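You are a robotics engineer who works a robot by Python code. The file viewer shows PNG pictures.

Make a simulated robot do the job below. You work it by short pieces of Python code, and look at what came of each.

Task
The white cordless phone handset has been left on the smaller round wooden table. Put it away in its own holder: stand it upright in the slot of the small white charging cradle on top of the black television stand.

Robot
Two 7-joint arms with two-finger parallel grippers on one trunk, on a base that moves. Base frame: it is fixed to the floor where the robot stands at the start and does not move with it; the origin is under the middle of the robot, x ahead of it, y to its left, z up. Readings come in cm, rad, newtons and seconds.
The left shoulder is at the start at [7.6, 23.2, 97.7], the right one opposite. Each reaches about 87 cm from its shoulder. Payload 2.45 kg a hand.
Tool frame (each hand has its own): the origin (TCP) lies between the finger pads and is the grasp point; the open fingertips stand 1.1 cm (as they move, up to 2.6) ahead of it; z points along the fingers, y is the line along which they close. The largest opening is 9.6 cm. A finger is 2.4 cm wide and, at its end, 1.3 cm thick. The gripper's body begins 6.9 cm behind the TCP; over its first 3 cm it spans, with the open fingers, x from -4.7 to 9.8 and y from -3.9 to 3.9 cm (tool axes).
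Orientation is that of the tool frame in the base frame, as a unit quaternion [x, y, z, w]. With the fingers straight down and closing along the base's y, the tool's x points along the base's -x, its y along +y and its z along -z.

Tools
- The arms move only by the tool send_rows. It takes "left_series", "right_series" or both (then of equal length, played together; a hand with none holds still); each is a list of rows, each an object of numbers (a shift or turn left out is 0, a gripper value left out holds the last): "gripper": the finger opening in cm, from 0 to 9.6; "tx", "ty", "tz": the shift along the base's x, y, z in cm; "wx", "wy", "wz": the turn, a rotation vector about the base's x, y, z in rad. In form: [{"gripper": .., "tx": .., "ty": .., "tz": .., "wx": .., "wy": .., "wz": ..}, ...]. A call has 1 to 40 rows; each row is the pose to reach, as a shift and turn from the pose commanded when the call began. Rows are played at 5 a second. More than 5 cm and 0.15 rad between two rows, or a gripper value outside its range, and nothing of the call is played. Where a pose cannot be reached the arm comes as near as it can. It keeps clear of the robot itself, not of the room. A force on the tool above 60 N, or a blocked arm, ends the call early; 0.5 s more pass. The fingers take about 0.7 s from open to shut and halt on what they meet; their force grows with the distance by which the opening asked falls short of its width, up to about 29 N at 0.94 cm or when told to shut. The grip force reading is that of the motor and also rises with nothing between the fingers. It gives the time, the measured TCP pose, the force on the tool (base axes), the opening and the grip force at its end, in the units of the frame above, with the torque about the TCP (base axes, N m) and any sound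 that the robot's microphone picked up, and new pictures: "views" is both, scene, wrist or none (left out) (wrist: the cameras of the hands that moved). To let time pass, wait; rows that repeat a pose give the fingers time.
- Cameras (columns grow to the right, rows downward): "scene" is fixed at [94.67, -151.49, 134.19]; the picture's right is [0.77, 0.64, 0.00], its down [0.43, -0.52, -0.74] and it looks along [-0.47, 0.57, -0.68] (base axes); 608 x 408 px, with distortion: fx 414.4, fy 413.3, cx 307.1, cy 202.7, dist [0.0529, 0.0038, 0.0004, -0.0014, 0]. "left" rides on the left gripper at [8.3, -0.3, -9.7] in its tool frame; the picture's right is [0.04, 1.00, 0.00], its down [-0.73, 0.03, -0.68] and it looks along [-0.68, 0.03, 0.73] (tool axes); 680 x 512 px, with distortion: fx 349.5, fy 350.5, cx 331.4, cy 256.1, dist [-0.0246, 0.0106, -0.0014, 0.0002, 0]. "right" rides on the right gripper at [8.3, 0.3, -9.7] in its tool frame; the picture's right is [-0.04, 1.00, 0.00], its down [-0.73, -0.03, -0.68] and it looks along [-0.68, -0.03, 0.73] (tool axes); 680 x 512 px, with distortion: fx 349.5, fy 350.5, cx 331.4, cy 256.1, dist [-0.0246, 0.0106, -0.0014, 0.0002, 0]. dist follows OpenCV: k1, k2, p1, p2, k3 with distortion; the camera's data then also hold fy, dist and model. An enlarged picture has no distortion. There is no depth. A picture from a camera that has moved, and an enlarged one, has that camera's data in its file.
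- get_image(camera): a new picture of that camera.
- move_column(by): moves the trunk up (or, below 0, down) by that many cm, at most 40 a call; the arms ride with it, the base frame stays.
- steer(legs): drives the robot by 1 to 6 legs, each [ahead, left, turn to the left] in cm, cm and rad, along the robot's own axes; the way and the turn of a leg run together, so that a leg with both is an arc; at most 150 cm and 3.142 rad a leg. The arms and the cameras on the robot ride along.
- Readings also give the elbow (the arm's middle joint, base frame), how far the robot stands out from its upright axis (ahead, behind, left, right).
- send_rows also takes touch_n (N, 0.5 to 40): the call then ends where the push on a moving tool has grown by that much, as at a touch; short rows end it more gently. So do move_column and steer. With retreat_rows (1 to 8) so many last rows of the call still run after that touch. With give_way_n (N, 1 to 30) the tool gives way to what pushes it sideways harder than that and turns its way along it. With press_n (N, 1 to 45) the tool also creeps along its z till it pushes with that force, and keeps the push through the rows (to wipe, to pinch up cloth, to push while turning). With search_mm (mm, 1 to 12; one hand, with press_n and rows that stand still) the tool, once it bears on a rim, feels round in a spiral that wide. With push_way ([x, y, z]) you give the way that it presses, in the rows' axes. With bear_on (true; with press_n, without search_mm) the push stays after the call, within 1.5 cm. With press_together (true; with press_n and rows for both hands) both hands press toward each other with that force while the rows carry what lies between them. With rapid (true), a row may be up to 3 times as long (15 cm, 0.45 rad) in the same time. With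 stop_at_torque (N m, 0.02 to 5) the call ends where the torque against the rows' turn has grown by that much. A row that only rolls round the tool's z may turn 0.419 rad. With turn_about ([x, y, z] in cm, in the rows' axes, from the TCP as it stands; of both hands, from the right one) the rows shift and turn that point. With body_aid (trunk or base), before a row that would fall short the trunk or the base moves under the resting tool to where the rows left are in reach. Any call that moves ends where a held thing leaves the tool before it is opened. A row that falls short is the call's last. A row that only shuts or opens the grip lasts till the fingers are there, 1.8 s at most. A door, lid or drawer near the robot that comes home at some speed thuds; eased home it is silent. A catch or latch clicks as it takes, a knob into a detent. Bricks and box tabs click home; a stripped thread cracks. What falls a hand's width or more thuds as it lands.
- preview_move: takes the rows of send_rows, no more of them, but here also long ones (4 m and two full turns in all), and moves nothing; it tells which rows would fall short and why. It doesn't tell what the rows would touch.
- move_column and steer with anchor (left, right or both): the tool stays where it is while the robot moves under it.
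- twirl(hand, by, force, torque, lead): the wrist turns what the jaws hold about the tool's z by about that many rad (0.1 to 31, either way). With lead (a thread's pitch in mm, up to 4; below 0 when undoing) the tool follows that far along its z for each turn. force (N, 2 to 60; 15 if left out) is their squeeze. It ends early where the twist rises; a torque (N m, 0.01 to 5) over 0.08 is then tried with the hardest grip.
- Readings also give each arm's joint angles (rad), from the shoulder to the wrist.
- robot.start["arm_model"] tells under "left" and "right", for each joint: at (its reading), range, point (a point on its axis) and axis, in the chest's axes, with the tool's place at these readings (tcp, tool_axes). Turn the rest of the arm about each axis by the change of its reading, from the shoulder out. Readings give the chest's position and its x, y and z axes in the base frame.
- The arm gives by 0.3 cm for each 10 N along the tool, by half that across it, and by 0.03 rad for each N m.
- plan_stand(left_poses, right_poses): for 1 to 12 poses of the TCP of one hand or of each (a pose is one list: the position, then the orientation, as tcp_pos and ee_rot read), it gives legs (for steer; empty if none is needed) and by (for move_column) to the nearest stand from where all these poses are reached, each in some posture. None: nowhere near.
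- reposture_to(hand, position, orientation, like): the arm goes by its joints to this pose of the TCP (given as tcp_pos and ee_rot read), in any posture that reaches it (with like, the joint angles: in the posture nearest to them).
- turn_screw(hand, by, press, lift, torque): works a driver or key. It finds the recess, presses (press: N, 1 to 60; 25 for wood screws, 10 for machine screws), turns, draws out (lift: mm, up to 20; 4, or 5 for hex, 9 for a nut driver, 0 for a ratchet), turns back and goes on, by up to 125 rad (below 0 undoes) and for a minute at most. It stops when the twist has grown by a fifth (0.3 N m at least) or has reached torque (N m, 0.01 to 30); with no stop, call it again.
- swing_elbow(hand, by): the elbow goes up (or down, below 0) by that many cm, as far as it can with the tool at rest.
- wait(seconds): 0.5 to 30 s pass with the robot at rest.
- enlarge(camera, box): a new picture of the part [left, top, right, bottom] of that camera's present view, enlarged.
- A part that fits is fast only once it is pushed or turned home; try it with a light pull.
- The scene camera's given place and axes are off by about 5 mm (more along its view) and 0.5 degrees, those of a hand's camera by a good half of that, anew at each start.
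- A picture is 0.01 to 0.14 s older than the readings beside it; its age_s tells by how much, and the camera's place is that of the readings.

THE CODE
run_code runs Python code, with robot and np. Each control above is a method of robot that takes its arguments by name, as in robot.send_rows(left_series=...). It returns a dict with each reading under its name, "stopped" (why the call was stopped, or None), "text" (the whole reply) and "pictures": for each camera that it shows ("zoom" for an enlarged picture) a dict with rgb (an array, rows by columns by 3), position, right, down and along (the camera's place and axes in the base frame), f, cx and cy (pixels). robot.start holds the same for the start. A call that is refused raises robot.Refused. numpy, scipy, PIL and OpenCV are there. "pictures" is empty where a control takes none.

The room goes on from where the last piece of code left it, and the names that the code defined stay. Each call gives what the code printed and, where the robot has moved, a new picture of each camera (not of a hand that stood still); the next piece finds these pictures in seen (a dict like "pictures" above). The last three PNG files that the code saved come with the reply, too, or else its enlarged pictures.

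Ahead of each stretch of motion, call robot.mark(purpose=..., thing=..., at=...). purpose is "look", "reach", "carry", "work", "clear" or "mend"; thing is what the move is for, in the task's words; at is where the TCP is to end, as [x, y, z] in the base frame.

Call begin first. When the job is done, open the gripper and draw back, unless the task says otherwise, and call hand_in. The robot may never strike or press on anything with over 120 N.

Request:
begin()

```text
The code runs in /workdir/runs/start0.
time_s: 0.0
left_tcp_pos: [24.5, 29.38, 56.83]
left_ee_rot: [-0.001, 1.0, 0.001, -0.002]
left_force: [-0.8, 0.8, 1.3]
left_torque: [-0.03, 0.01, -0.03]
left_opening: 9.61
left_grip_force: 0.0
left_joint angles: [-0.253, 0.365, 0.086, 2.471, 0.38, -1.915, 0.244]
left_elbow: [-5.96, 35.44, 68.63]
right_tcp_pos: [31.1, -1.6, 64.43]
right_ee_rot: [-0.001, 1.0, -0.001, -0.001]
right_force: [0.1, 0.1, -0.7]
right_torque: [0.01, -0.01, 0.01]
right_opening: 9.62
right_grip_force: 0.1
right_joint angles: [0.986, 0.328, -1.271, 2.232, 0.867, -1.993, 1.62]
right_elbow: [29.95, -31.23, 73.0]
trunk travel left (down, up): [-14.9, 41.7]
robot x, y, heading: [-0.55, -0.03, 0.003]
stands out: [38.5, 27.5, 42.5, 38.6]
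chest position: [5.93, 0.1, 99.12]
chest axes: [[0.9624, -0.0003, -0.2715], [0.0, 1.0, -0.0011], [0.2715, 0.0011, 0.9624]]
at 0 s; pictures: scene, right, left
```

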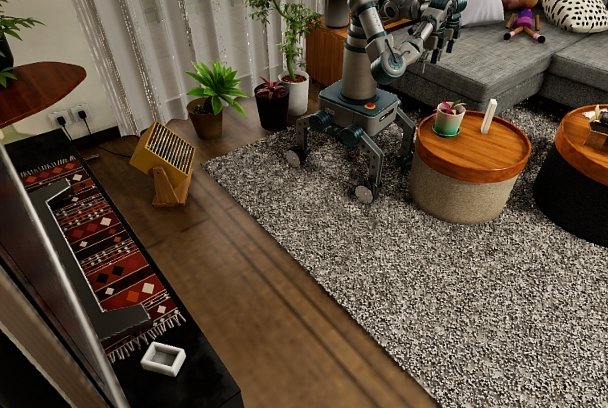

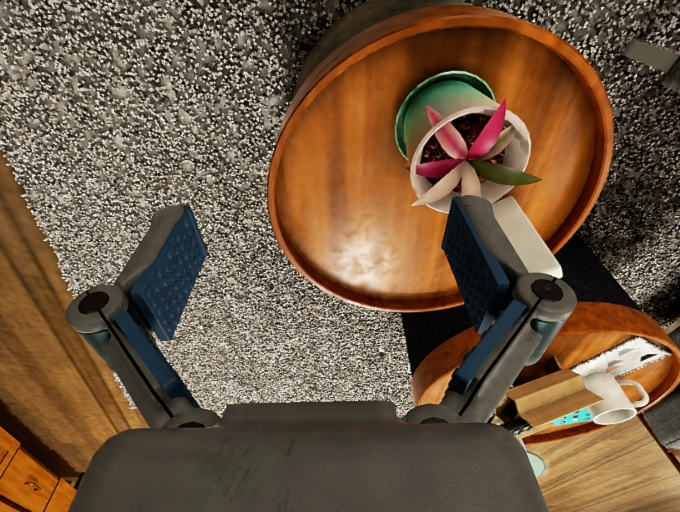

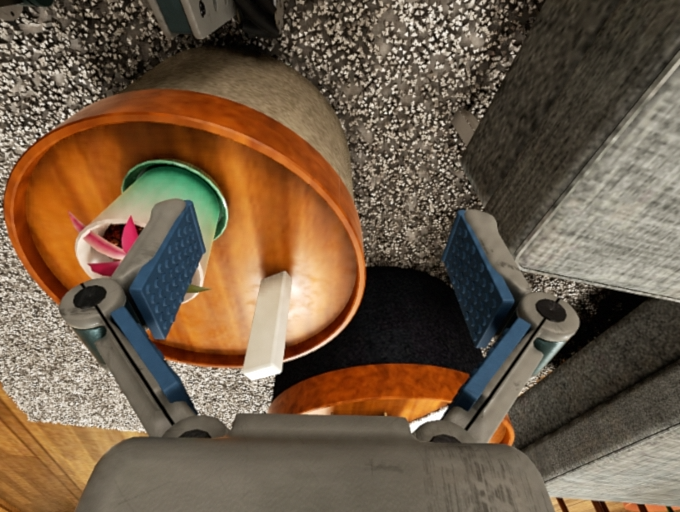

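```python
print(robot.start.keys())
for k,v in robot.start['pictures'].items():
    print(k,{a:b for a,b in v.items() if a!='rgb'})
print(robot.start['arm_model'])
from PIL import Image
z1=robot.enlarge(camera='scene',box=[420,80,540,160])
z2=robot.enlarge(camera='scene',box=[120,325,210,385])
z3=robot.enlarge(camera='left',box=[190,250,350,390])
for i,z in enumerate([z1,z2,z3]):
    p=z['pictures']['zoom']; print({a:b for a,b in p.items() if a!='rgb'},p['rgb'].shape)
    Image.fromarray(p['rgb']).save(f'z{i}.png')
```

```text
dict_keys(['stopped', 'text', 'time_s', 'left_tcp_pos', 'left_ee_rot', 'left_force', 'left_torque', 'left_opening', 'left_grip_force', 'left_joint angles', 'left_elbow', 'right_tcp_pos', 'right_ee_rot', 'right_force', 'right_torque', 'right_opening', 'right_grip_force', 'right_joint angles', 'right_elbow', 'trunk travel left (down, up)', 'robot x, y, heading', 'stands out', 'chest position', 'chest axes', 'pictures', 'arm_model'])
scene {'position': array([  94.67, -151.49,  134.19]), 'right': array([0.7709, 0.637 , 0.    ]), 'down': array([ 0.4312, -0.5219, -0.736 ]), 'along': array([-0.4688,  0.5674, -0.677 ]), 'f': 414.4, 'cx': 307.1, 'cy': 202.7, 'fy': 413.3, 'dist': array([ 0.0529,  0.0038,  0.0004, -0.0014,  0.    ]), 'model': 'radial', 'age_s': 0.087}
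right {'position': array([23.03, -1.29, 74.16]), 'right': array([ 3.840e-02,  9.992e-01, -2.000e-04]), 'down': array([ 0.7349, -0.0281,  0.6776]), 'along': array([ 0.6771, -0.0261, -0.7355]), 'f': 349.5, 'cx': 331.4, 'cy': 256.1, 'fy': 350.5, 'dist': array([-0.0246,  0.0106, -0.0014,  0.0002,  0.    ]), 'model': 'radial', 'age_s': 0.044}
left {'position': array([16.18, 28.99, 66.46]), 'right': array([-0.0384,  0.9992, -0.0021]), 'down': array([0.7353, 0.0297, 0.6771]), 'along': array([ 0.6767,  0.0245, -0.7358]), 'f': 349.5, 'cx': 331.4, 'cy': 256.1, 'fy': 350.5, 'dist': array([-0.0246,  0.0106, -0.0014,  0.0002,  0.    ]), 'model': 'radial', 'age_s': 0.048}
{'left': {'at': [-0.2536, 0.36425, 0.08552, 2.47069, 0.37978, -1.9148, 0.24504], 'range': [[-1.15192, 2.96706], [-0.40143, 2.56563], [-2.56563, 2.56563], [0.03491, 2.51327], [-2.86234, 2.86234], [-2.00713, 2.00713], [-3.00197, 3.00197]], 'point': [[1.94, 16.03, -0.99], [1.94, 23.13, -0.98], [-0.45, 26.81, -10.3], [-3.05, 35.63, -32.7], [6.8, 34.17, -29.11], [23.74, 29.22, -16.75], [25.24, 29.23, -22.04]], 'axis': [[0.0003, -1.0, -0.0011], [0.9689, 0.0005, -0.2476], [0.2315, -0.3571, 0.9049], [-0.0047, -0.9306, -0.366], [-0.7861, 0.2297, -0.5738], [-0.2335, -0.97, -0.0684], [-0.2737, -0.0019, 0.9618]], 'slides': [False, False, False, False, False, False, False], 'tcp': [29.39, 29.26, -36.62], 'tool_axes': [[-0.9618, 0.0006, -0.2737], [0.0001, 1.0, 0.002], [0.2737, 0.0019, -0.9618]]}, 'right': {'at': [0.98594, 0.32777, -1.2713, 2.23297, 0.86778, -1.99264, 1.61967], 'range': [[-1.15192, 2.96706], [-0.40143, 2.56563], [-2.56563, 2.56563], [0.03491, 2.51327], [-2.86234, 2.86234], [-2.00713, 2.00713], [-3.00197, 3.00197]], 'point': [[1.95, -16.25, -1.02], [1.95, -23.34, -1.03], [10.1, -26.65, -6.39], [30.38, -31.61, -18.65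], [31.48, -21.46, -15.88], [28.11, -1.83, -7.66], [29.62, -1.83, -12.95]], 'axis': [[0.0003, -1.0, -0.0011], [-0.5493, 0.0007, -0.8356], [0.7913, -0.3211, -0.5204], [0.4456, -0.28, 0.8503], [-0.1562, 0.9109, 0.3819], [0.9606, 0.0501, 0.2734], [0.2737, 0.0007, -0.9618]], 'slides': [False, False, False, False, False, False, False], 'tcp': [33.77, -1.82, -27.53], 'tool_axes': [[-0.9618, -0.0012, -0.2737], [-0.0013, 1.0, 0.0003], [0.2737, 0.0007, -0.9618]]}}
{'position': array([  94.67, -151.49,  134.19]), 'right': array([0.7709, 0.637 , 0.    ]), 'down': array([ 0.4312, -0.5219, -0.736 ]), 'along': array([-0.4688,  0.5674, -0.677 ]), 'f': 2124.8, 'cx': -572.2, 'cy': 626.0, 'age_s': 0.087} (410, 608, 3)
{'position': array([  94.67, -151.49,  134.19]), 'right': array([0.7709, 0.637 , 0.    ]), 'down': array([ 0.4312, -0.5219, -0.736 ]), 'along': array([-0.4688,  0.5674, -0.677 ]), 'f': 2847.4, 'cx': 1264.1, 'cy': -828.7, 'age_s': 0.087} (410, 608, 3)
{'position': array([16.18, 28.99, 66.46]), 'right': array([-0.0384,  0.9992, -0.0021]), 'down': array([0.7353, 0.0297, 0.6771]), 'along': array([ 0.6767,  0.0245, -0.7358]), 'f': 1273.7, 'cx': 565.7, 'cy': 22.1, 'age_s': 0.048} (513, 680, 3)
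at 0 s; pictures: z0.png, z1.png, z2.png
```

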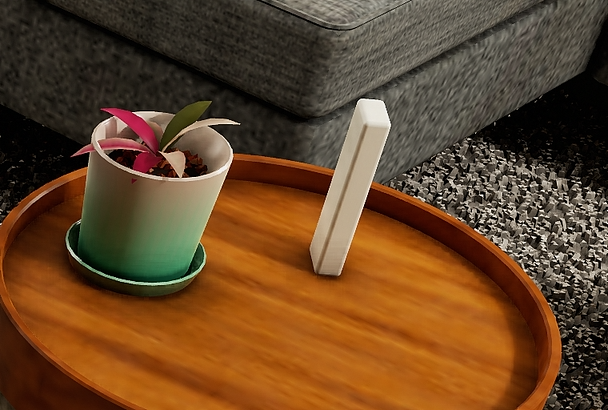

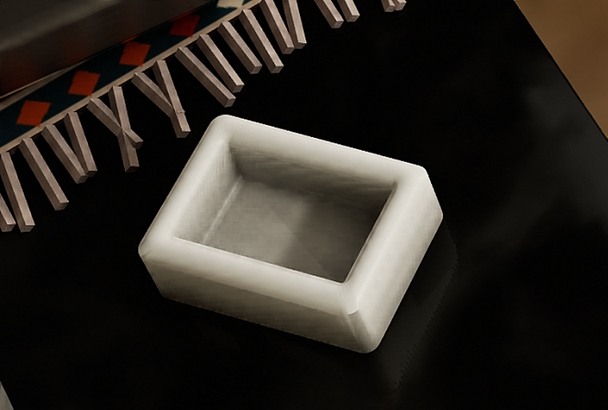

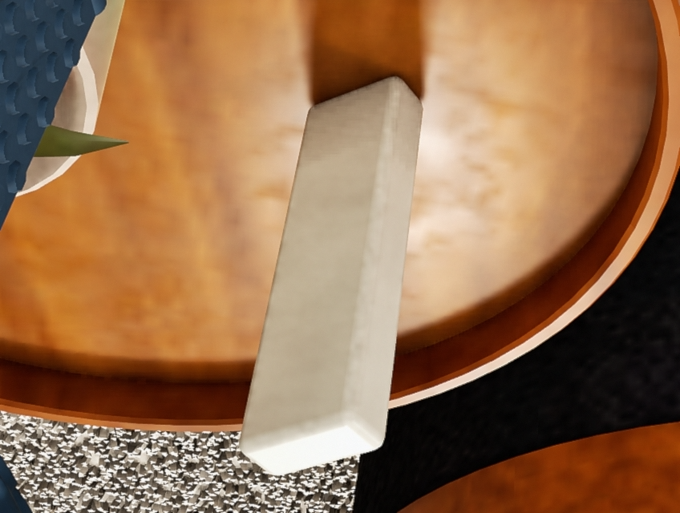

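```python
import cv2
from scipy.spatial.transform import Rotation as R
def ray(p,u,v):
    if 'dist' in p and p['dist'] is not None:
        K=np.array([[p['f'],0,p['cx']],[0,p.get('fy',p['f']),p['cy']],[0,0,1]])
        x,y=cv2.undistortPoints(np.array([[[u,v]]],float),K,np.array(p['dist'],float))[0,0]
    else:
        x=(u-p['cx'])/p['f']; y=(v-p['cy'])/p.get('fy',p['f'])
    d=x*np.array(p['right'])+y*np.array(p['down'])+np.array(p['along'])
    return np.array(p['position'],float),d/np.linalg.norm(d)
def proj(p,X):
    X=np.atleast_2d(X)-np.array(p['position'])
    c=np.stack([X@p['right'],X@p['down'],X@p['along']],1)
    K=np.array([[p['f'],0,p['cx']],[0,p.get('fy',p['f']),p['cy']],[0,0,1]],float)
    d=np.array(p['dist'],float) if 'dist' in p else np.zeros(5)
    return cv2.projectPoints(c,np.zeros(3),np.zeros(3),K,d)[0][:,0]
def tri(*rs):
    A=np.zeros((3,3));b=np.zeros(3)
    for o,d in rs:
        M=np.eye(3)-np.outer(d,d);A+=M;b+=M@o
    X=np.linalg.solve(A,b)
    return X,[round(float(np.linalg.norm(np.cross(X-o,d))),2) for o,d in rs]
def onz(r,z):
    o,d=r; return o+d*(z-o[2])/d[2]
def zoom(cam,box,name):
    p=robot.enlarge(camera=cam,box=box)['pictures']['zoom']
    Image.fromarray(p['rgb']).save(name); return p
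Zs=zoom('scene',[455,92,525,139],'a.png')
Zr=zoom('right',[460,180,600,285],'b.png')
Zl=z3['pictures']['zoom']; Zs0=z1['pictures']['zoom']; Zc=z2['pictures']['zoom']
print(tri(ray(Zs0,374,112),ray(Zl,312,448)))
print(tri(ray(Zs0,327,262),ray(Zl,366,105)))
Zs2=zoom('scene',[0,100,330,408],'c.png')
```

```text
(array([53.91525927, 22.22305372, 45.65644104]), [0.16, 0.16])
(array([54.00412996, 22.29906256, 30.76426705]), [0.08, 0.08])
at 0 s; pictures: a.png, b.png, c.png
```

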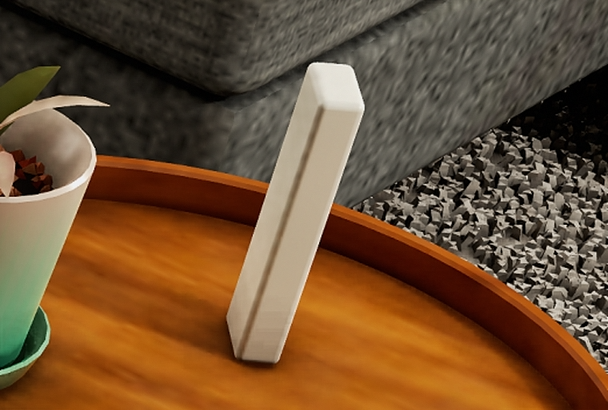

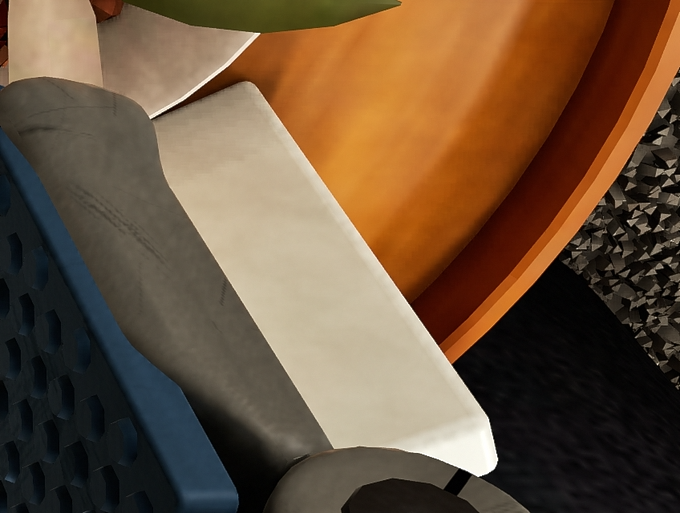

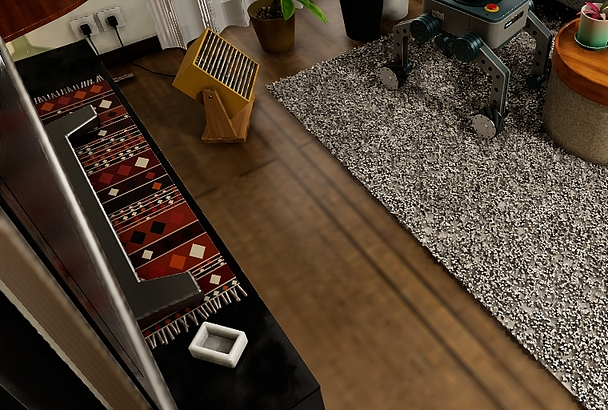

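```python
for nm,p,pts,z in [('L top',Zl,[(240,450),(349,413),(388,442),(275,478)],45.6),('L bot',Zl,[(309,107),(394,73),(424,103)],30.7),('S top',Zs,[(307,62),(353,64),(366,111),(321,110)],45.6),('S bot',Zs,[(226,320),(236,361),(279,366)],30.7)]:
    P=np.array([onz(ray(p,*q),z) for q in pts]); print(nm,P.round(2).tolist())
    d=np.diff(np.vstack([P,P[:1]]),axis=0); print(np.linalg.norm(d,axis=1).round(2),np.degrees(np.arctan2(d[:,1],d[:,0])).round(1))
S=robot.start['pictures']['scene']
for z in [30,35,40,45,50,55]:
    P=np.array([onz(ray(Zc,*q),z) for q in [(232,137),(398,181),(345,284),(172,237)]])
    d=np.diff(np.vstack([P,P[:1]]),axis=0);print(z,P.mean(0).round(1),np.linalg.norm(d,axis=1).round(2),np.degrees(np.arctan2(d[:,1],d[:,0])).round(1))
for nm,q in dict(rugc=(201,165),rug2=(440,406),heater=(170,207),heater2=(190,200),wheel1=(294,166),wheel2=(364,202),tab=(460,222),stand=(90,165)).items():
    print(nm,onz(ray(S,*q),0).round(1))
for z in [35,40,45]:
  print([onz(ray(S,*q),z).round(1) for q in [(241,391),(62,127),(220,407),(150,318)]])
```

```text
L top [[54.53, 19.91, 45.6], [52.11, 23.6, 45.6], [53.82, 24.71, 45.6], [56.32, 20.83, 45.6]]
[4.41 2.04 4.62 2.01] [ 123.2   33.   -57.2 -152.9]
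L bot [[54.18, 19.93, 30.7], [52.08, 23.49, 30.7], [53.75, 24.61, 30.7]]
[4.13 2.02 4.7 ] [120.5  33.9 -84.8]
S top [[51.87, 23.36, 45.6], [53.7, 24.62, 45.6], [55.95, 20.48, 45.6], [54.23, 19.18, 45.6]]
[2.22 4.7  2.16 4.8 ] [  34.4  -61.4 -143.   119.5]
S bot [[52.03, 23.39, 30.7], [53.98, 19.99, 30.7], [55.87, 20.95, 30.7]]
[3.92 2.12 4.55] [-60.2  26.9 147.6]
30 [  31.1 -134.    30. ] [7.21 4.3  7.33 4.32] [  24.7  -64.9 -155.2  113.4]
35 [  34.2 -134.9   35. ] [6.87 4.1  6.98 4.11] [  24.7  -64.9 -155.2  113.4]
40 [  37.2 -135.7   40. ] [6.52 3.89 6.63 3.9 ] [  24.7  -64.9 -155.2  113.4]
45 [  40.3 -136.5   45. ] [6.17 3.68 6.28 3.69] [  24.7  -64.9 -155.2  113.4]
50 [  43.3 -137.4   50. ] [5.83 3.48 5.93 3.49] [  24.7  -64.9 -155.2  113.4]
55 [  46.4 -138.2   55. ] [5.48 3.27 5.57 3.28] [  24.7  -64.9 -155.2  113.4]
rugc [-60.2 -52.    0. ]
rug2 [ 92.4 -84.4   0. ]
heater [-46.  -82.3   0. ]
heater2 [-42.7 -73.3   0. ]
wheel1 [-21.9 -21.3   0. ]
wheel2 [ 22.4 -21.3   0. ]
tab [63.3 -4.9  0. ]
stand [-104.1  -88.6    0. ]
[array([  55.7, -128.6,   35. ]), array([-85.9, -98.2,  35. ]), array([  54.6, -134. ,   35. ]), array([  22.7, -130.6,   35. ])]
[array([  57.7, -129.8,   40. ]), array([ -76.8, -100.9,   40. ]), array([  56.6, -134.9,   40. ]), array([  26.3, -131.6,   40. ])]
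[array([  59.6, -130.9,   45. ]), array([ -67.7, -103.6,   45. ]), array([  58.6, -135.8,   45. ]), array([  29.9, -132.7,   45. ])]
at 0 s; pictures: none, as the robot has not moved
```

```python
Ta=zoom('scene',[0,230,265,408],'a.png')
Tb=zoom('scene',[0,100,160,208],'b.png')
Tc=zoom('scene',[280,0,600,215],'c.png')
n=np.array([np.cos(np.radians(77.9)),np.sin(np.radians(77.9)),0])
for z in [42,46,50,60,80,100,110]:
    print(z,[ (onz(ray(S,*q),z)@n).round(1) for q in [(3,152),(126,404),(0,265),(112,408),(0,335),(75,408),(241,391)]], (onz(ray(Zc,287,210),z)@n).round(1))
L0=robot.start['pictures']['left'];R0=robot.start['pictures']['right']
print('leaf',tri(ray(Zl,128,143),ray(R0,543,180),ray(Zs,110,104)))
for z in [33,34]:
  P=np.array([onz(ray(R0,*q),z) for q in [(268,200),(400,312),(613,140),(450,5),(300,90)]]+[onz(ray(L0,*q),z) for q in [(366,270),(170,90),(5,200),(300,356)]])
  A=np.c_[2*P[:,:2],np.ones(len(P))];s=np.linalg.lstsq(A,(P[:,:2]**2).sum(1),rcond=None)[0];print(z,s[:2],np.sqrt(s[2]+s[0]**2+s[1]**2),np.linalg.norm(P[:,:2]-s[:2],axis=1).round(1))
```

```text
42 [np.float64(-136.3), np.float64(-135.2), np.float64(-148.0), np.float64(-137.8), np.float64(-152.1), np.float64(-143.6), np.float64(-115.1)] -124.9
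46 [np.float64(-136.0), np.float64(-134.9), np.float64(-147.1), np.float64(-137.3), np.float64(-151.1), np.float64(-142.9), np.float64(-115.6)] -125.1
50 [np.float64(-135.6), np.float64(-134.6), np.float64(-146.3), np.float64(-136.9), np.float64(-150.0), np.float64(-142.3), np.float64(-116.2)] -125.2
60 [np.float64(-134.8), np.float64(-133.9), np.float64(-144.1), np.float64(-135.9), np.float64(-147.5), np.float64(-140.6), np.float64(-117.6)] -125.6
80 [np.float64(-133.0), np.float64(-132.4), np.float64(-139.9), np.float64(-133.9), np.float64(-142.3), np.float64(-137.3), np.float64(-120.5)] -126.3
100 [np.float64(-131.3), np.float64(-130.9), np.float64(-135.6), np.float64(-131.8), np.float64(-137.1), np.float64(-134.0), np.float64(-123.4)] -127.0
110 [np.float64(-130.4), np.float64(-130.1), np.float64(-133.5), np.float64(-130.8), np.float64(-134.5), np.float64(-132.3), np.float64(-124.8)] -127.4
leaf (array([43.1880318 , 18.91033659, 42.63007095]), [1.1, 1.22, 1.18])
33 [51.72924621 11.86811996] 23.512835782248988 [23.1 24.  22.8 23.4 23.5 23.1 24.8 23.  23.7]
34 [50.97534325 11.86867229] 22.991260044261907 [22.9 23.6 21.9 22.8 23.1 23.  24.4 22.  23.1]
at 0 s; pictures: a.png, b.png, c.png
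```

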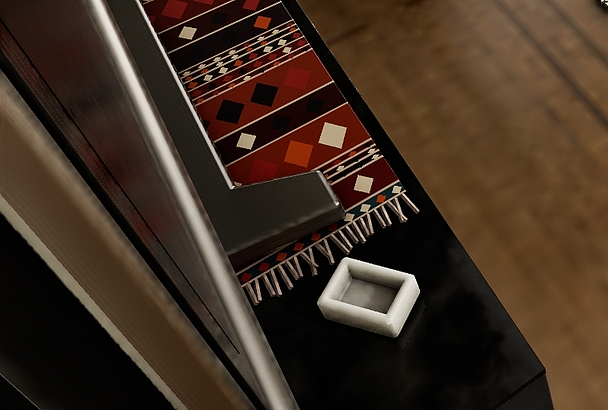

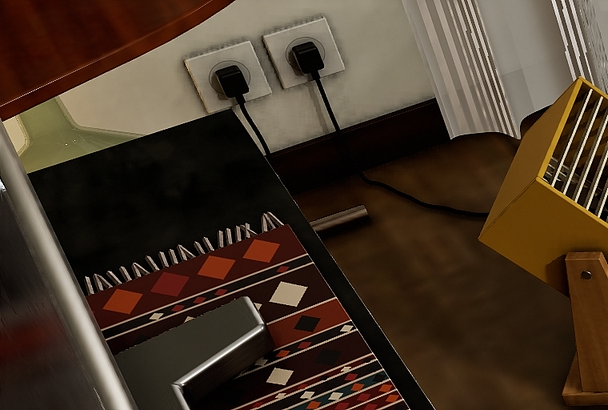

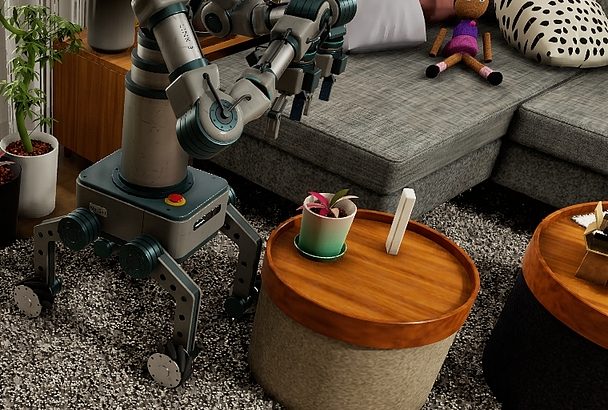

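```python
Th=zoom('scene',[385,0,490,72],'a.png')
for X in [[31.1,-1.6,64.4],[31.1,-1.6,79.6],[31.1,-1.6,85.1],[38,-1.6,85.1],[24.5,29.4,56.8],[24.5,29.4,72]]: print(X,proj(Th,np.array(X,float)).round(0))
def smooth(n):
    t=np.arange(1,n+1)/n; return t*t*(3-2*t)
def mkrows(p0,R0_,P,Rs,G=None):
    rows=[]
    for i,(p,r) in enumerate(zip(P,Rs)):
        w=(r*R0_.inv()).as_rotvec(); d=np.array(p)-np.array(p0)
        row=dict(tx=float(d[0]),ty=float(d[1]),tz=float(d[2]),wx=float(w[0]),wy=float(w[1]),wz=float(w[2]))
        if G is not None: row['gripper']=float(G[i])
        rows.append(row)
    return rows
Rdown=R.from_quat([0,1,0,0])
def ori(yaw,lean=0):
    return R.from_euler('z',yaw,degrees=True)*R.from_euler('y',-lean,degrees=True)*Rdown
print(ori(31,8).as_matrix().round(2))
p0=np.array(robot.start['left_tcp_pos']);r0=R.from_quat(robot.start['left_ee_rot'])
for lean in [0,8]:
    print(robot.preview_move(left_series=mkrows(p0,r0,[[53,21.5,52],[54.1,22.1,43]],[ori(31,lean)]*2))['text'])
```

```text
[31.1, -1.6, 64.4] [[247. 355.]]
[31.1, -1.6, 79.6] [[293. 126.]]
[31.1, -1.6, 85.1] [[311.  35.]]
[38, -1.6, 85.1] [[416.  59.]]
[24.5, 29.4, 56.8] [[339. 295.]]
[24.5, 29.4, 72] [[384.  95.]]
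[[-0.85 -0.52  0.12]
 [-0.51  0.86  0.07]
 [-0.14  0.   -0.99]]
every row is in reach
every row is in reach
at 0 s; pictures: scene, a.png
```

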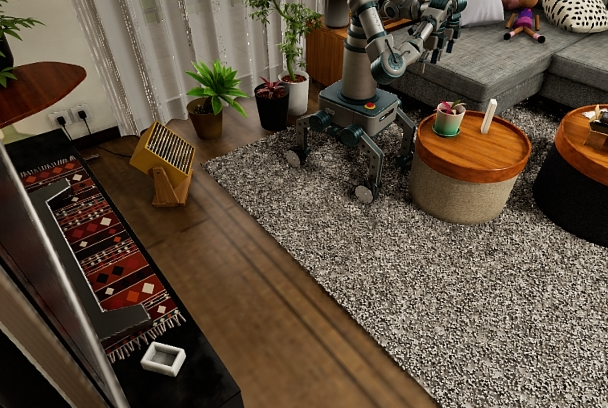

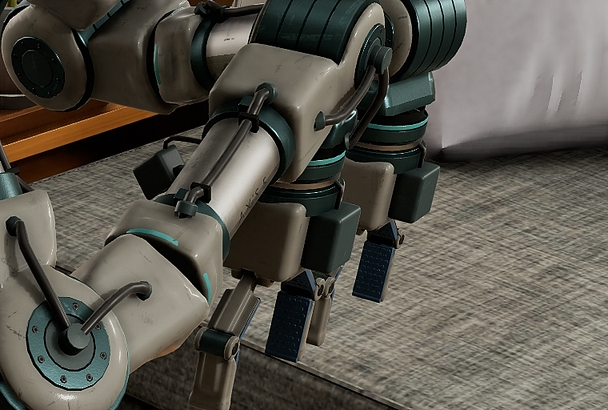

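```python
from scipy.spatial.transform import Slerp
cmd={'p':p0.copy(),'r':r0,'g':9.6}
def go(p,r=None,g=None,n=8,arc=None,**kw):
    r=cmd['r'] if r is None else r
    s=smooth(n); p=np.array(p,float)
    P=[cmd['p']+(p-cmd['p'])*t+(0 if arc is None else np.array(arc)*4*t*(1-t)) for t in s]
    sl=Slerp([0,1],R.concatenate([cmd['r'],r])); Rs=[sl(min(t,1)) for t in s]
    G=None if g is None else [cmd['g']+(g-cmd['g'])*t for t in s]
    res=robot.send_rows(left_series=mkrows(cmd['p'],cmd['r'],P,Rs,G),**kw)
    cmd['p']=p;cmd['r']=r
    if g is not None: cmd['g']=g
    if res['stopped']:
        cmd['p']=np.array(res['left_tcp_pos']);cmd['r']=R.from_quat(res['left_ee_rot'])
    return res
Rg=ori(31.5,5); grasp=np.array([54.1,22.15,43.0])
pre=grasp-8*Rg.as_matrix()[:,2]
robot.mark(purpose='reach',thing='white cordless phone handset',at=grasp.tolist())
res=go(pre,Rg,g=7.6,n=12,arc=[0,0,1.5])
print(res['text'])
```

```text
time_s: 3.0
left_tcp_pos: [53.52, 21.7, 51.09]
left_ee_rot: [-0.267, 0.963, 0.012, 0.044]
left_force: [-0.6, -0.4, 0.5]
left_torque: [0.01, 0.02, -0.04]
left_opening: 7.69
left_grip_force: 0.1
left_joint angles: [0.628, 0.279, -0.403, 1.541, 0.316, -1.705, 0.915]
left_elbow: [21.83, 31.76, 67.51]
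right_tcp_pos: [31.08, -1.62, 64.44]
right_ee_rot: [-0.001, 1.0, -0.001, -0.001]
right_force: [0.7, 0.3, 0.3]
right_torque: [0.0, -0.02, -0.01]
right_opening: 9.62
right_grip_force: 0.0
right_joint angles: [0.986, 0.326, -1.272, 2.236, 0.867, -1.997, 1.623]
right_elbow: [30.21, -31.43, 73.05]
left joints allow a turn about the tool's z of: [4.538, -2.793]
trunk travel left (down, up): [-14.9, 41.7]
robot x, y, heading: [-0.55, -0.03, 0.003]
stands out: [57.7, 27.5, 38.8, 38.6]
chest position: [6.11, 0.13, 99.16]
chest axes: [[0.962, -0.0002, -0.2732], [0.0, 1.0, -0.0006], [0.2732, 0.0006, 0.962]]
at 3 s; pictures: scene, left
```

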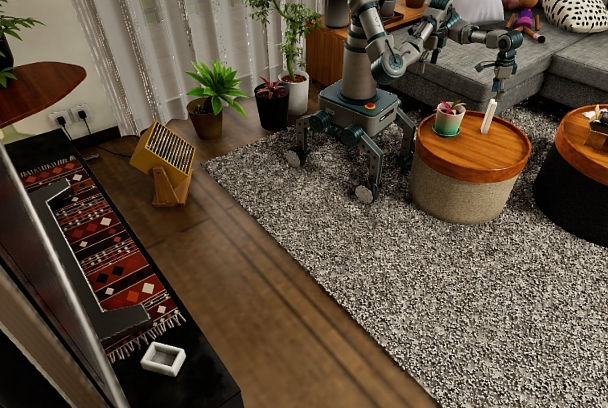

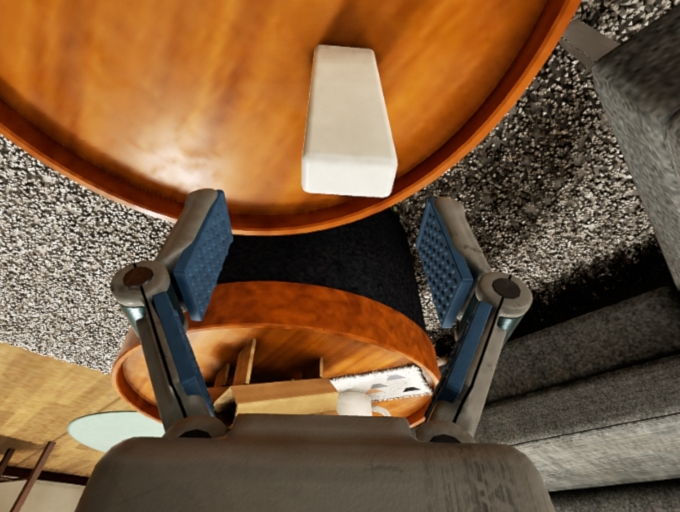

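```python
L1=seen['left']
Z1=robot.enlarge(camera='left',box=[230,30,470,210])['pictures']['zoom']
def boxpts(c,yaw,w,t,z0,z1):
    a=np.array([np.cos(np.radians(yaw)),np.sin(np.radians(yaw)),0]);b=np.array([-a[1],a[0],0])
    return np.array([np.array([c[0],c[1],z])+sa*a*w/2+sb*b*t/2 for z in (z0,z1) for sa,sb in [(1,1),(-1,1),(-1,-1),(1,-1)]])
def drawbox(im,p,P,col=(255,0,0)):
    q=proj(p,P)
    for i,j in [(0,1),(1,2),(2,3),(3,0),(4,5),(5,6),(6,7),(7,4),(0,4),(1,5),(2,6),(3,7)]:
        cv2.line(im,tuple((q[i]*16).astype(int)),tuple((q[j]*16).astype(int)),col,1,cv2.LINE_AA,4)
    return im
Image.fromarray(Z1['rgb']).save('a.png')
Image.fromarray(drawbox(Z1['rgb'].copy(),Z1,boxpts([54.1,22.15],121.5,4.6,2.2,30.7,45.8))).save('b.png')
print({a:b for a,b in Z1.items() if a!='rgb'})
Rm=R.from_quat(res['left_ee_rot']);pm=np.array(res['left_tcp_pos'])
print(proj(L1,pm+Rm.apply([[1.2,3.85,1.7],[1.2,-3.85,1.7],[-1.2,3.85,1.7],[-1.2,-3.85,1.7]])))
```

```text
{'position': array([45.85, 16.62, 59.77]), 'right': array([-0.549 ,  0.8358, -0.0037]), 'down': array([0.5578, 0.3696, 0.7432]), 'along': array([ 0.6224,  0.406 , -0.6692]), 'f': 981.6, 'cx': 287.2, 'cy': 640.0, 'age_s': 0.035}
[[436.19212199 197.23943965]
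 [231.09541812 190.19119986]
 [422.45319739 245.27448834]
 [239.90386466 239.70500209]]
at 3 s; pictures: a.png, b.png
```

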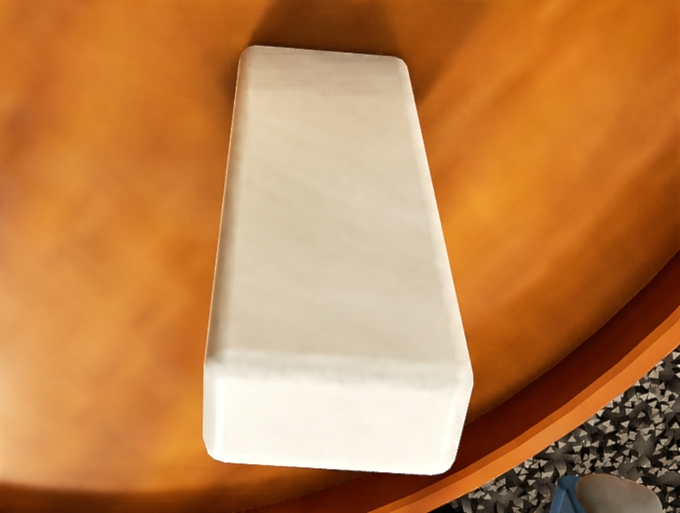

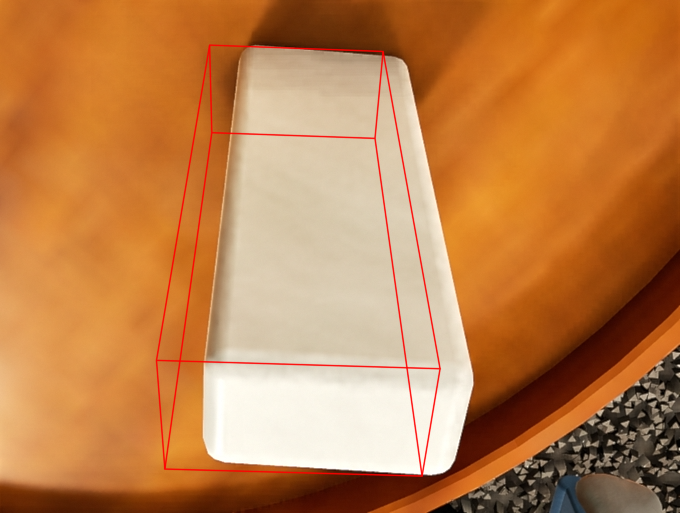

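```python
Fa=zoom('left',[80,175,280,325],'a.png')
Fb=zoom('left',[380,185,580,335],'b.png')
Sh=zoom('scene',[440,62,550,137],'c.png')
```

```text
at 3 s; pictures: a.png, b.png, c.png
```

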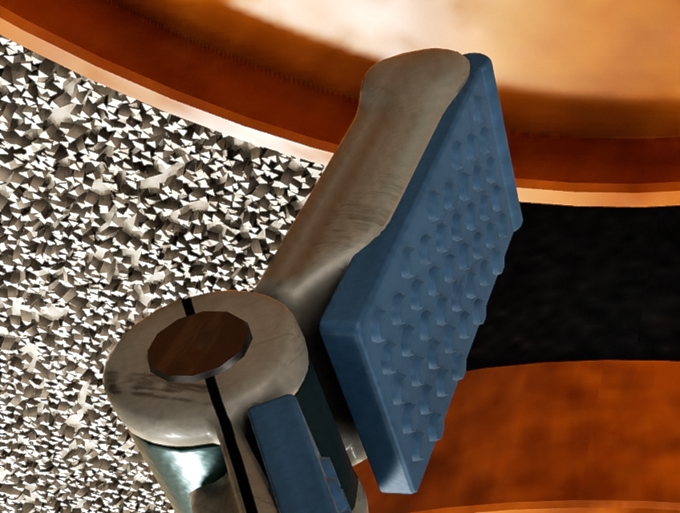

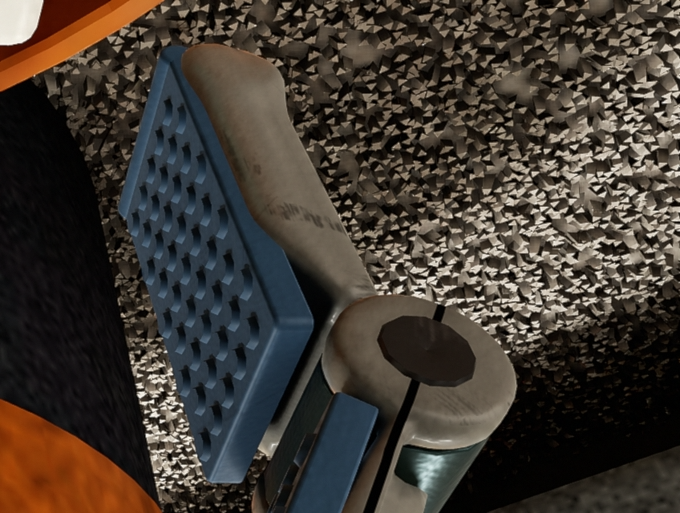

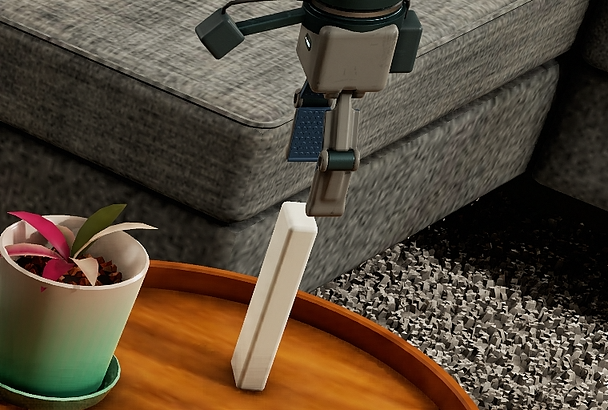

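```python
from scipy.optimize import least_squares
def corr(p,e):
    M=np.stack([p['right'],p['down'],p['along']],1)
    M2=M@R.from_rotvec(e[3:]).as_matrix()
    q={k:v for k,v in p.items()}
    q['position']=np.array(p['position'])+M@e[:3];q['right'],q['down'],q['along']=M2.T
    return q
# box idx: a=(121deg), b=(211deg): 0:(+a,near) 1:(-a,near) 2:(-a,far) 3:(+a,far); +4 top
obs=[('L',Z1,{1:(240,43),0:(407,56),5:(204,362),4:(476,377),6:(203,464),7:(455,480)},4),
     ('L',Zl,{1:(309,107),0:(394,73),3:(424,103),5:(239,450),4:(349,413),7:(388,442),6:(275,479)},3),
     ('S',Zs,{0:(225,320),1:(236,362),2:(279,366),4:(307,62),7:(353,64),6:(366,111),5:(321,110)},3)]
pm1,Rm1=pm.copy(),Rm
def resid(x):
    eL,eS=x[:6],x[6:12]; cx,cy,yaw,w,t,z0,z1_=x[12:19]; hx,hy,zt,zb,px,py,pz=x[19:26]
    B=boxpts([cx,cy],yaw,w,t,z0,z1_); r=[]
    for c,p,d,s in obs:
        q=corr(p,eL if c=='L' else eS)
        for i,uv in d.items(): r+=list((proj(q,B[i])[0]-uv)/s)
    for p,sg,uvs in [(Fa,-1,[(489,56),(523,223),(417,493),(357,322),(199,343)]),(Fb,1,[(164,47),(118,211),(208,482),(277,320),(426,348)])]:
        T=np.array([[hx,sg*hy,zt],[-hx,sg*hy,zt],[-hx,sg*hy,zb],[hx,sg*hy,zb],[px,sg*py,pz]])
        r+=list(((proj(corr(p,eL),pm1+Rm1.apply(T))-uvs)/3).ravel())
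    r+=list(((proj(corr(Sh,eS),pm1+Rm1.apply([[hx,hy,zt],[-hx,hy,zt]]))-[(286,161),(318,162)])/2).ravel())
    r+=list(eL[:3]/0.25)+list(eL[3:]/0.005)+list(eS[:3]/[.4,.4,.8])+list(eS[3:]/0.008)+[(hx-1.2)/.1,(hy-3.85)/.05,(px-1.2)/.5]
    return np.array(r)
x0=np.r_[np.zeros(12),54,22.3,121.5,4.6,2.2,30.7,45.8,1.2,3.85,1.7,-2,1.2,5.3,-2]
sol=least_squares(resid,x0);x=sol.x
np.set_printoptions(suppress=True,precision=3)
print(x[:6],x[6:12],x[12:19],x[19:],np.sqrt((sol.fun**2).mean()));print(sol.fun.round(1))
print(np.sqrt(np.diag(np.linalg.inv(sol.jac.T@sol.jac)))[12:19])
```

```text
[ 0.255  0.052 -0.005 -0.001  0.003 -0.004] [-0.004 -0.078 -0.189  0.004 -0.    -0.003] [ 53.427  22.848 120.565   4.329   2.055  31.436  46.188] [ 1.195  3.911  1.598 -2.605  1.103  5.224 -2.791] 0.9412465209500672
[-0.2  0.4 -0.3 -0.3  0.1 -0.2  0.1 -0.6  0.6  0.3 -0.4 -0.9 -0.6  0.3
  1.4 -0.3  0.8  0.4 -1.  -0.3  0.3  0.8 -0.2  1.3  0.2 -0.4 -0.1 -0.5
  0.3  0.5 -0.3  0.3  0.4  0.7 -0.6  1.1  0.  -0.2  0.5 -1.  -2.6 -1.
 -3.1 -1.3  1.8  1.2  2.5  0.7  0.2 -0.1  2.  -0.2  2.2 -1.3 -2.5  1.
 -1.6  0.   0.2  0.1 -0.2 -0.2 -0.1 -0.8  1.   0.2 -0.  -0.2  0.7 -0.9
 -0.  -0.2 -0.2  0.5 -0.  -0.3 -0.1  1.2 -0.2]
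[0.067 0.055 0.616 0.053 0.055 0.31  0.273]
at 3 s; pictures: none, as the robot has not moved
```

```python
eL,eS=x[:6].copy(),x[6:12].copy(); hs=x[12:19].copy()
Rg=ori(31,5); grasp=np.array([53.43,22.85,43.2])
robot.mark(purpose='reach',thing='white cordless phone handset',at=grasp.tolist())
s=smooth(6); sl=Slerp([0,1],R.concatenate([cmd['r'],Rg]))
P=[cmd['p']+(grasp-cmd['p'])*t for t in s]+[grasp]*4
Rs=[sl(min(t,1)) for t in s]+[Rg]*4
G=[7.6,7.6,7.6,7.2,6.7,6.1,5.3,4.6,3.8,3.0]
res=robot.send_rows(left_series=mkrows(cmd['p'],cmd['r'],P,Rs,G)); cmd.update(p=grasp,r=Rg,g=3.0)
print(res['text']); resG=res
```

```text
time_s: 6.1
left_tcp_pos: [53.23, 22.79, 43.16]
left_ee_rot: [-0.268, 0.962, 0.013, 0.043]
left_force: [-0.7, -0.2, 1.6]
left_mean force: [0.01, -0.05, 0.99]
left_torque: [-0.05, -0.03, 0.01]
left_opening: 4.45
left_grip_force: 28.7
left_joint angles: [0.606, 0.255, -0.415, 1.314, 0.288, -1.473, 0.866]
left_elbow: [21.28, 30.79, 66.88]
right_tcp_pos: [31.08, -1.63, 64.43]
right_ee_rot: [-0.001, 1.0, -0.001, -0.001]
right_force: [1.1, -0.7, 0.4]
right_mean force: [0.11, -0.13, -0.08]
right_torque: [0.02, -0.01, -0.02]
right_opening: 9.62
right_grip_force: 0.0
right_joint angles: [0.986, 0.326, -1.272, 2.236, 0.867, -1.997, 1.623]
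right_elbow: [30.21, -31.43, 73.05]
left joints allow a turn about the tool's z of: [4.363, -2.793]
trunk travel left (down, up): [-14.9, 41.7]
robot x, y, heading: [-0.55, -0.03, 0.003]
stands out: [57.5, 27.5, 38.0, 38.6]
chest position: [6.09, 0.13, 99.16]
chest axes: [[0.962, -0.0002, -0.273], [0.0, 1.0, -0.0006], [0.273, 0.0005, 0.962]]
at 6 s; pictures: scene, left
```

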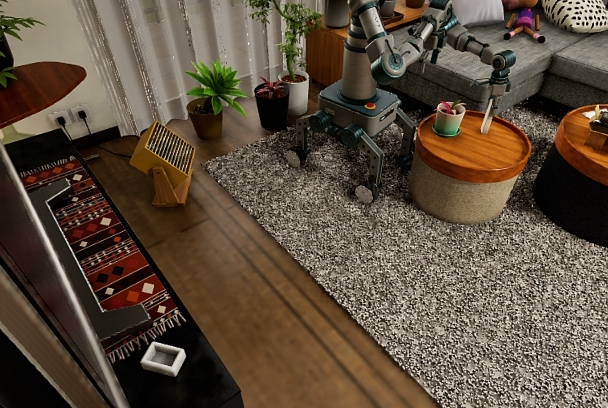

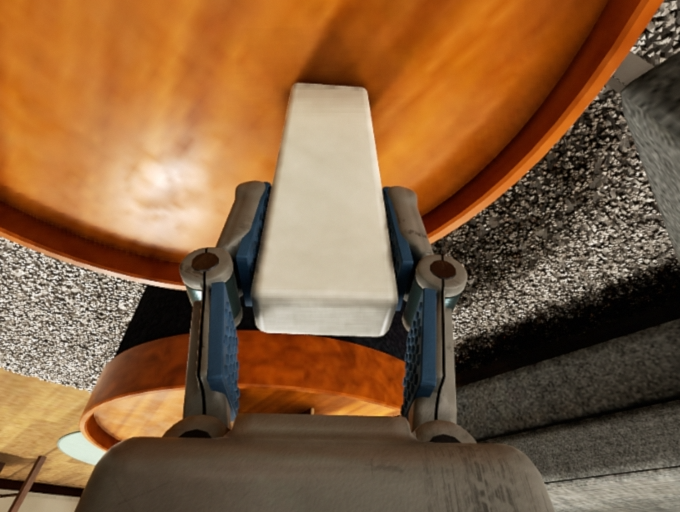

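```python
LG=seen['left']; ZG=zoom('left',[150,70,510,340],'a.png'); SG=zoom('scene',[440,62,550,137],'b.png')
pG=np.array(resG['left_tcp_pos']);RG=R.from_quat(resG['left_ee_rot'])
for nm,q in dict(whitepot=(298,113),blackpot=(275,129),brownpot=(209,139),blacktab1=(535,200),blacktab2=(560,228),blacktab3=(606,246),sofa=(500,118)).items():
    print(nm,onz(ray(S,*q),0).round(1))
print('wall',onz(ray(Tb,292,197),0),onz(ray(Tb,450,143),0),[onz(ray(Tb,232,110),z) for z in (30,40,45)])
print(robot.preview_move(left_series=mkrows(cmd['p'],cmd['r'],[[53.4,22.85,50],[51,22.8,60],[48.5,22.8,68]],[Rg]*3))['text'])
def step(q,leg,t=1):
    a,l,th=np.array(leg)*t
    V=np.eye(2) if abs(th)<1e-6 else np.array([[np.sin(th),-(1-np.cos(th))],[1-np.cos(th),np.sin(th)]])/th
    d=V@[a,l];c,s=np.cos(q[2]),np.sin(q[2]);return np.array([q[0]+c*d[0]-s*d[1],q[1]+s*d[0]+c*d[1],q[2]+th])
def legto(q,g):
    th=g[2]-q[2];c,s=np.cos(q[2]),np.sin(q[2]);d=np.array([[c,s],[-s,c]])@(np.array(g[:2])-q[:2])
    V=np.eye(2) if abs(th)<1e-6 else np.array([[np.sin(th),-(1-np.cos(th))],[1-np.cos(th),np.sin(th)]])/th
    return [*np.linalg.solve(V,d),th]
q0=np.array([-0.55,-0.03,0.003]);goal=np.array([32,-82,np.radians(-98)])
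ob={'table':(51.5,12,24),'heater':(-52,-76,18),'pot':(-58,8,10),'pot2':(-56,-8,12)}
def clear(legs):
    q=q0;out={k:[] for k in ob};out['stand']=[]
    for lg in legs:
        for t in np.linspace(0,1,11):
            u=step(q,lg,t);c,s=np.cos(u[2]),np.sin(u[2]);M=np.array([[c,s],[-s,c]])
            for k,(a,b,r) in ob.items():
                d=np.abs(M@(np.array([a,b])-u[:2]))-[27.5,26];out[k].append(np.linalg.norm(np.maximum(d,0))-r)
            out['stand'].append(min((u[:2]+M.T@[i*27.5,j*26])@n[:2]+115 for i in(1,-1) for j in (1,-1)))
        q=step(q,lg)
    return {k:round(min(v),1) for k,v in out.items()},np.round(out['table'])
for l1 in [[-3,-40,0],[-3,-45,0],[-4,-42,-0.15],[-3,-50,0]]:
    l2=legto(step(q0,l1),goal);print(l1,np.round(l2,2),clear([l1,l2]))
```

```text
whitepot [-55.4  21.3   0. ]
blackpot [-54.   -1.3   0. ]
brownpot [-75.8 -33.1   0. ]
blacktab1 [84.  31.5  0. ]
blacktab2 [98.3 19.4  0. ]
blacktab3 [115.7  20.3   0. ]
sofa [43.5 94.1  0. ]
wall [-119.805  -86.316    0.   ] [-114.532  -63.997    0.   ] [array([-94.239, -96.282,  30.   ]), array([ -76.108, -101.581,   40.   ]), array([ -67.042, -104.23 ,   45.   ])]
every row is in reach
[-3, -40, 0] [62.25 -0.99 -1.71] ({'table': np.float64(0.6), 'heater': np.float64(5.3), 'pot': np.float64(18.5), 'pot2': np.float64(13.4), 'stand': np.float64(12.2)}, array([ 1.,  1.,  1.,  1.,  2.,  3.,  4.,  6.,  8., 11., 14., 14., 12.,
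       15., 18., 17., 14., 13., 17., 25., 36., 44.]))
[-3, -45, 0] [57.97  2.72 -1.71] ({'table': np.float64(0.6), 'heater': np.float64(3.7), 'pot': np.float64(18.7), 'pot2': np.float64(13.7), 'stand': np.float64(12.2)}, array([ 1.,  1.,  1.,  1.,  2.,  3.,  5.,  8., 11., 14., 17., 17., 16.,
       20., 21., 20., 16., 15., 19., 26., 36., 44.]))
[-4, -42, -0.15] [62.19  8.3  -1.56] ({'table': np.float64(0.6), 'heater': np.float64(0.5), 'pot': np.float64(19.2), 'pot2': np.float64(13.3), 'stand': np.float64(12.2)}, array([ 1.,  1.,  1.,  1.,  2.,  3.,  5.,  8., 11., 15., 18., 18., 18.,
       21., 21., 19., 15., 14., 18., 26., 36., 44.]))
[-3, -50, 0] [53.68  6.44 -1.71] ({'table': np.float64(0.6), 'heater': np.float64(3.2), 'pot': np.float64(18.8), 'pot2': np.float64(13.9), 'stand': np.float64(12.2)}, array([ 1.,  1.,  1.,  2.,  2.,  4.,  7., 10., 13., 17., 21., 21., 21.,
       24., 25., 23., 19., 17., 20., 27., 36., 44.]))
at 6 s; pictures: scene, a.png, b.png
```

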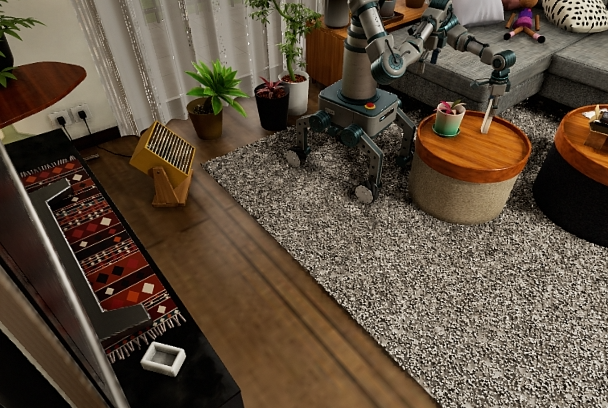

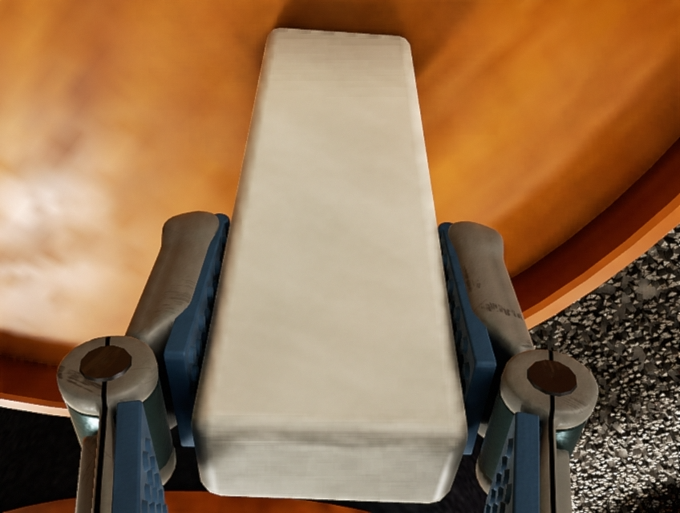

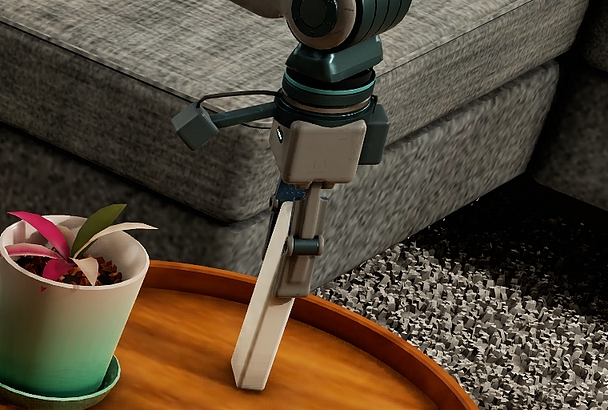

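```python
robot.mark(purpose='carry',thing='white cordless phone handset',at=[47.9,-133.9,73.5])
res=go([49,22.8,56],n=8,arc=[1.1,0,0])
print(res['stopped'],res['left_tcp_pos'],res['left_opening'],res['left_force'])
if not res['stopped'] and res['left_opening']>4:
    res=robot.move_column(by=17.5)
print(res['text'])
```

```text
None [48.86, 22.71, 55.76] 4.45 [-0.2, -0.1, -1.5]
time_s: 11.3
left_tcp_pos: [48.9, 22.65, 73.31]
left_ee_rot: [-0.267, 0.963, 0.014, 0.045]
left_force: [0.8, 0.4, -1.2]
left_torque: [0.02, 0.02, 0.01]
left_opening: 4.45
left_grip_force: 28.3
left_joint angles: [0.401, 0.223, -0.278, 1.653, 0.239, -1.855, 0.824]
left_elbow: [17.34, 29.9, 84.88]
right_tcp_pos: [31.18, -1.77, 81.83]
right_ee_rot: [-0.001, 1.0, 0.0, 0.0]
right_force: [-0.5, 0.2, 0.0]
right_torque: [0.0, -0.02, 0.02]
right_opening: 9.62
right_grip_force: 0.0
right_joint angles: [0.747, 0.312, -1.169, 2.119, 0.834, -1.991, 1.463]
right_elbow: [25.33, -30.89, 90.76]
trunk travel left (down, up): [-32.4, 24.2]
robot x, y, heading: [-0.56, -0.03, 0.003]
stands out: [53.1, 27.5, 36.7, 38.1]
chest position: [1.67, 0.07, 116.74]
chest axes: [[0.9981, 0.0, -0.0609], [0.0, 1.0, -0.0007], [0.0609, 0.0007, 0.9981]]
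at 11 s; pictures: scene, right, left
```

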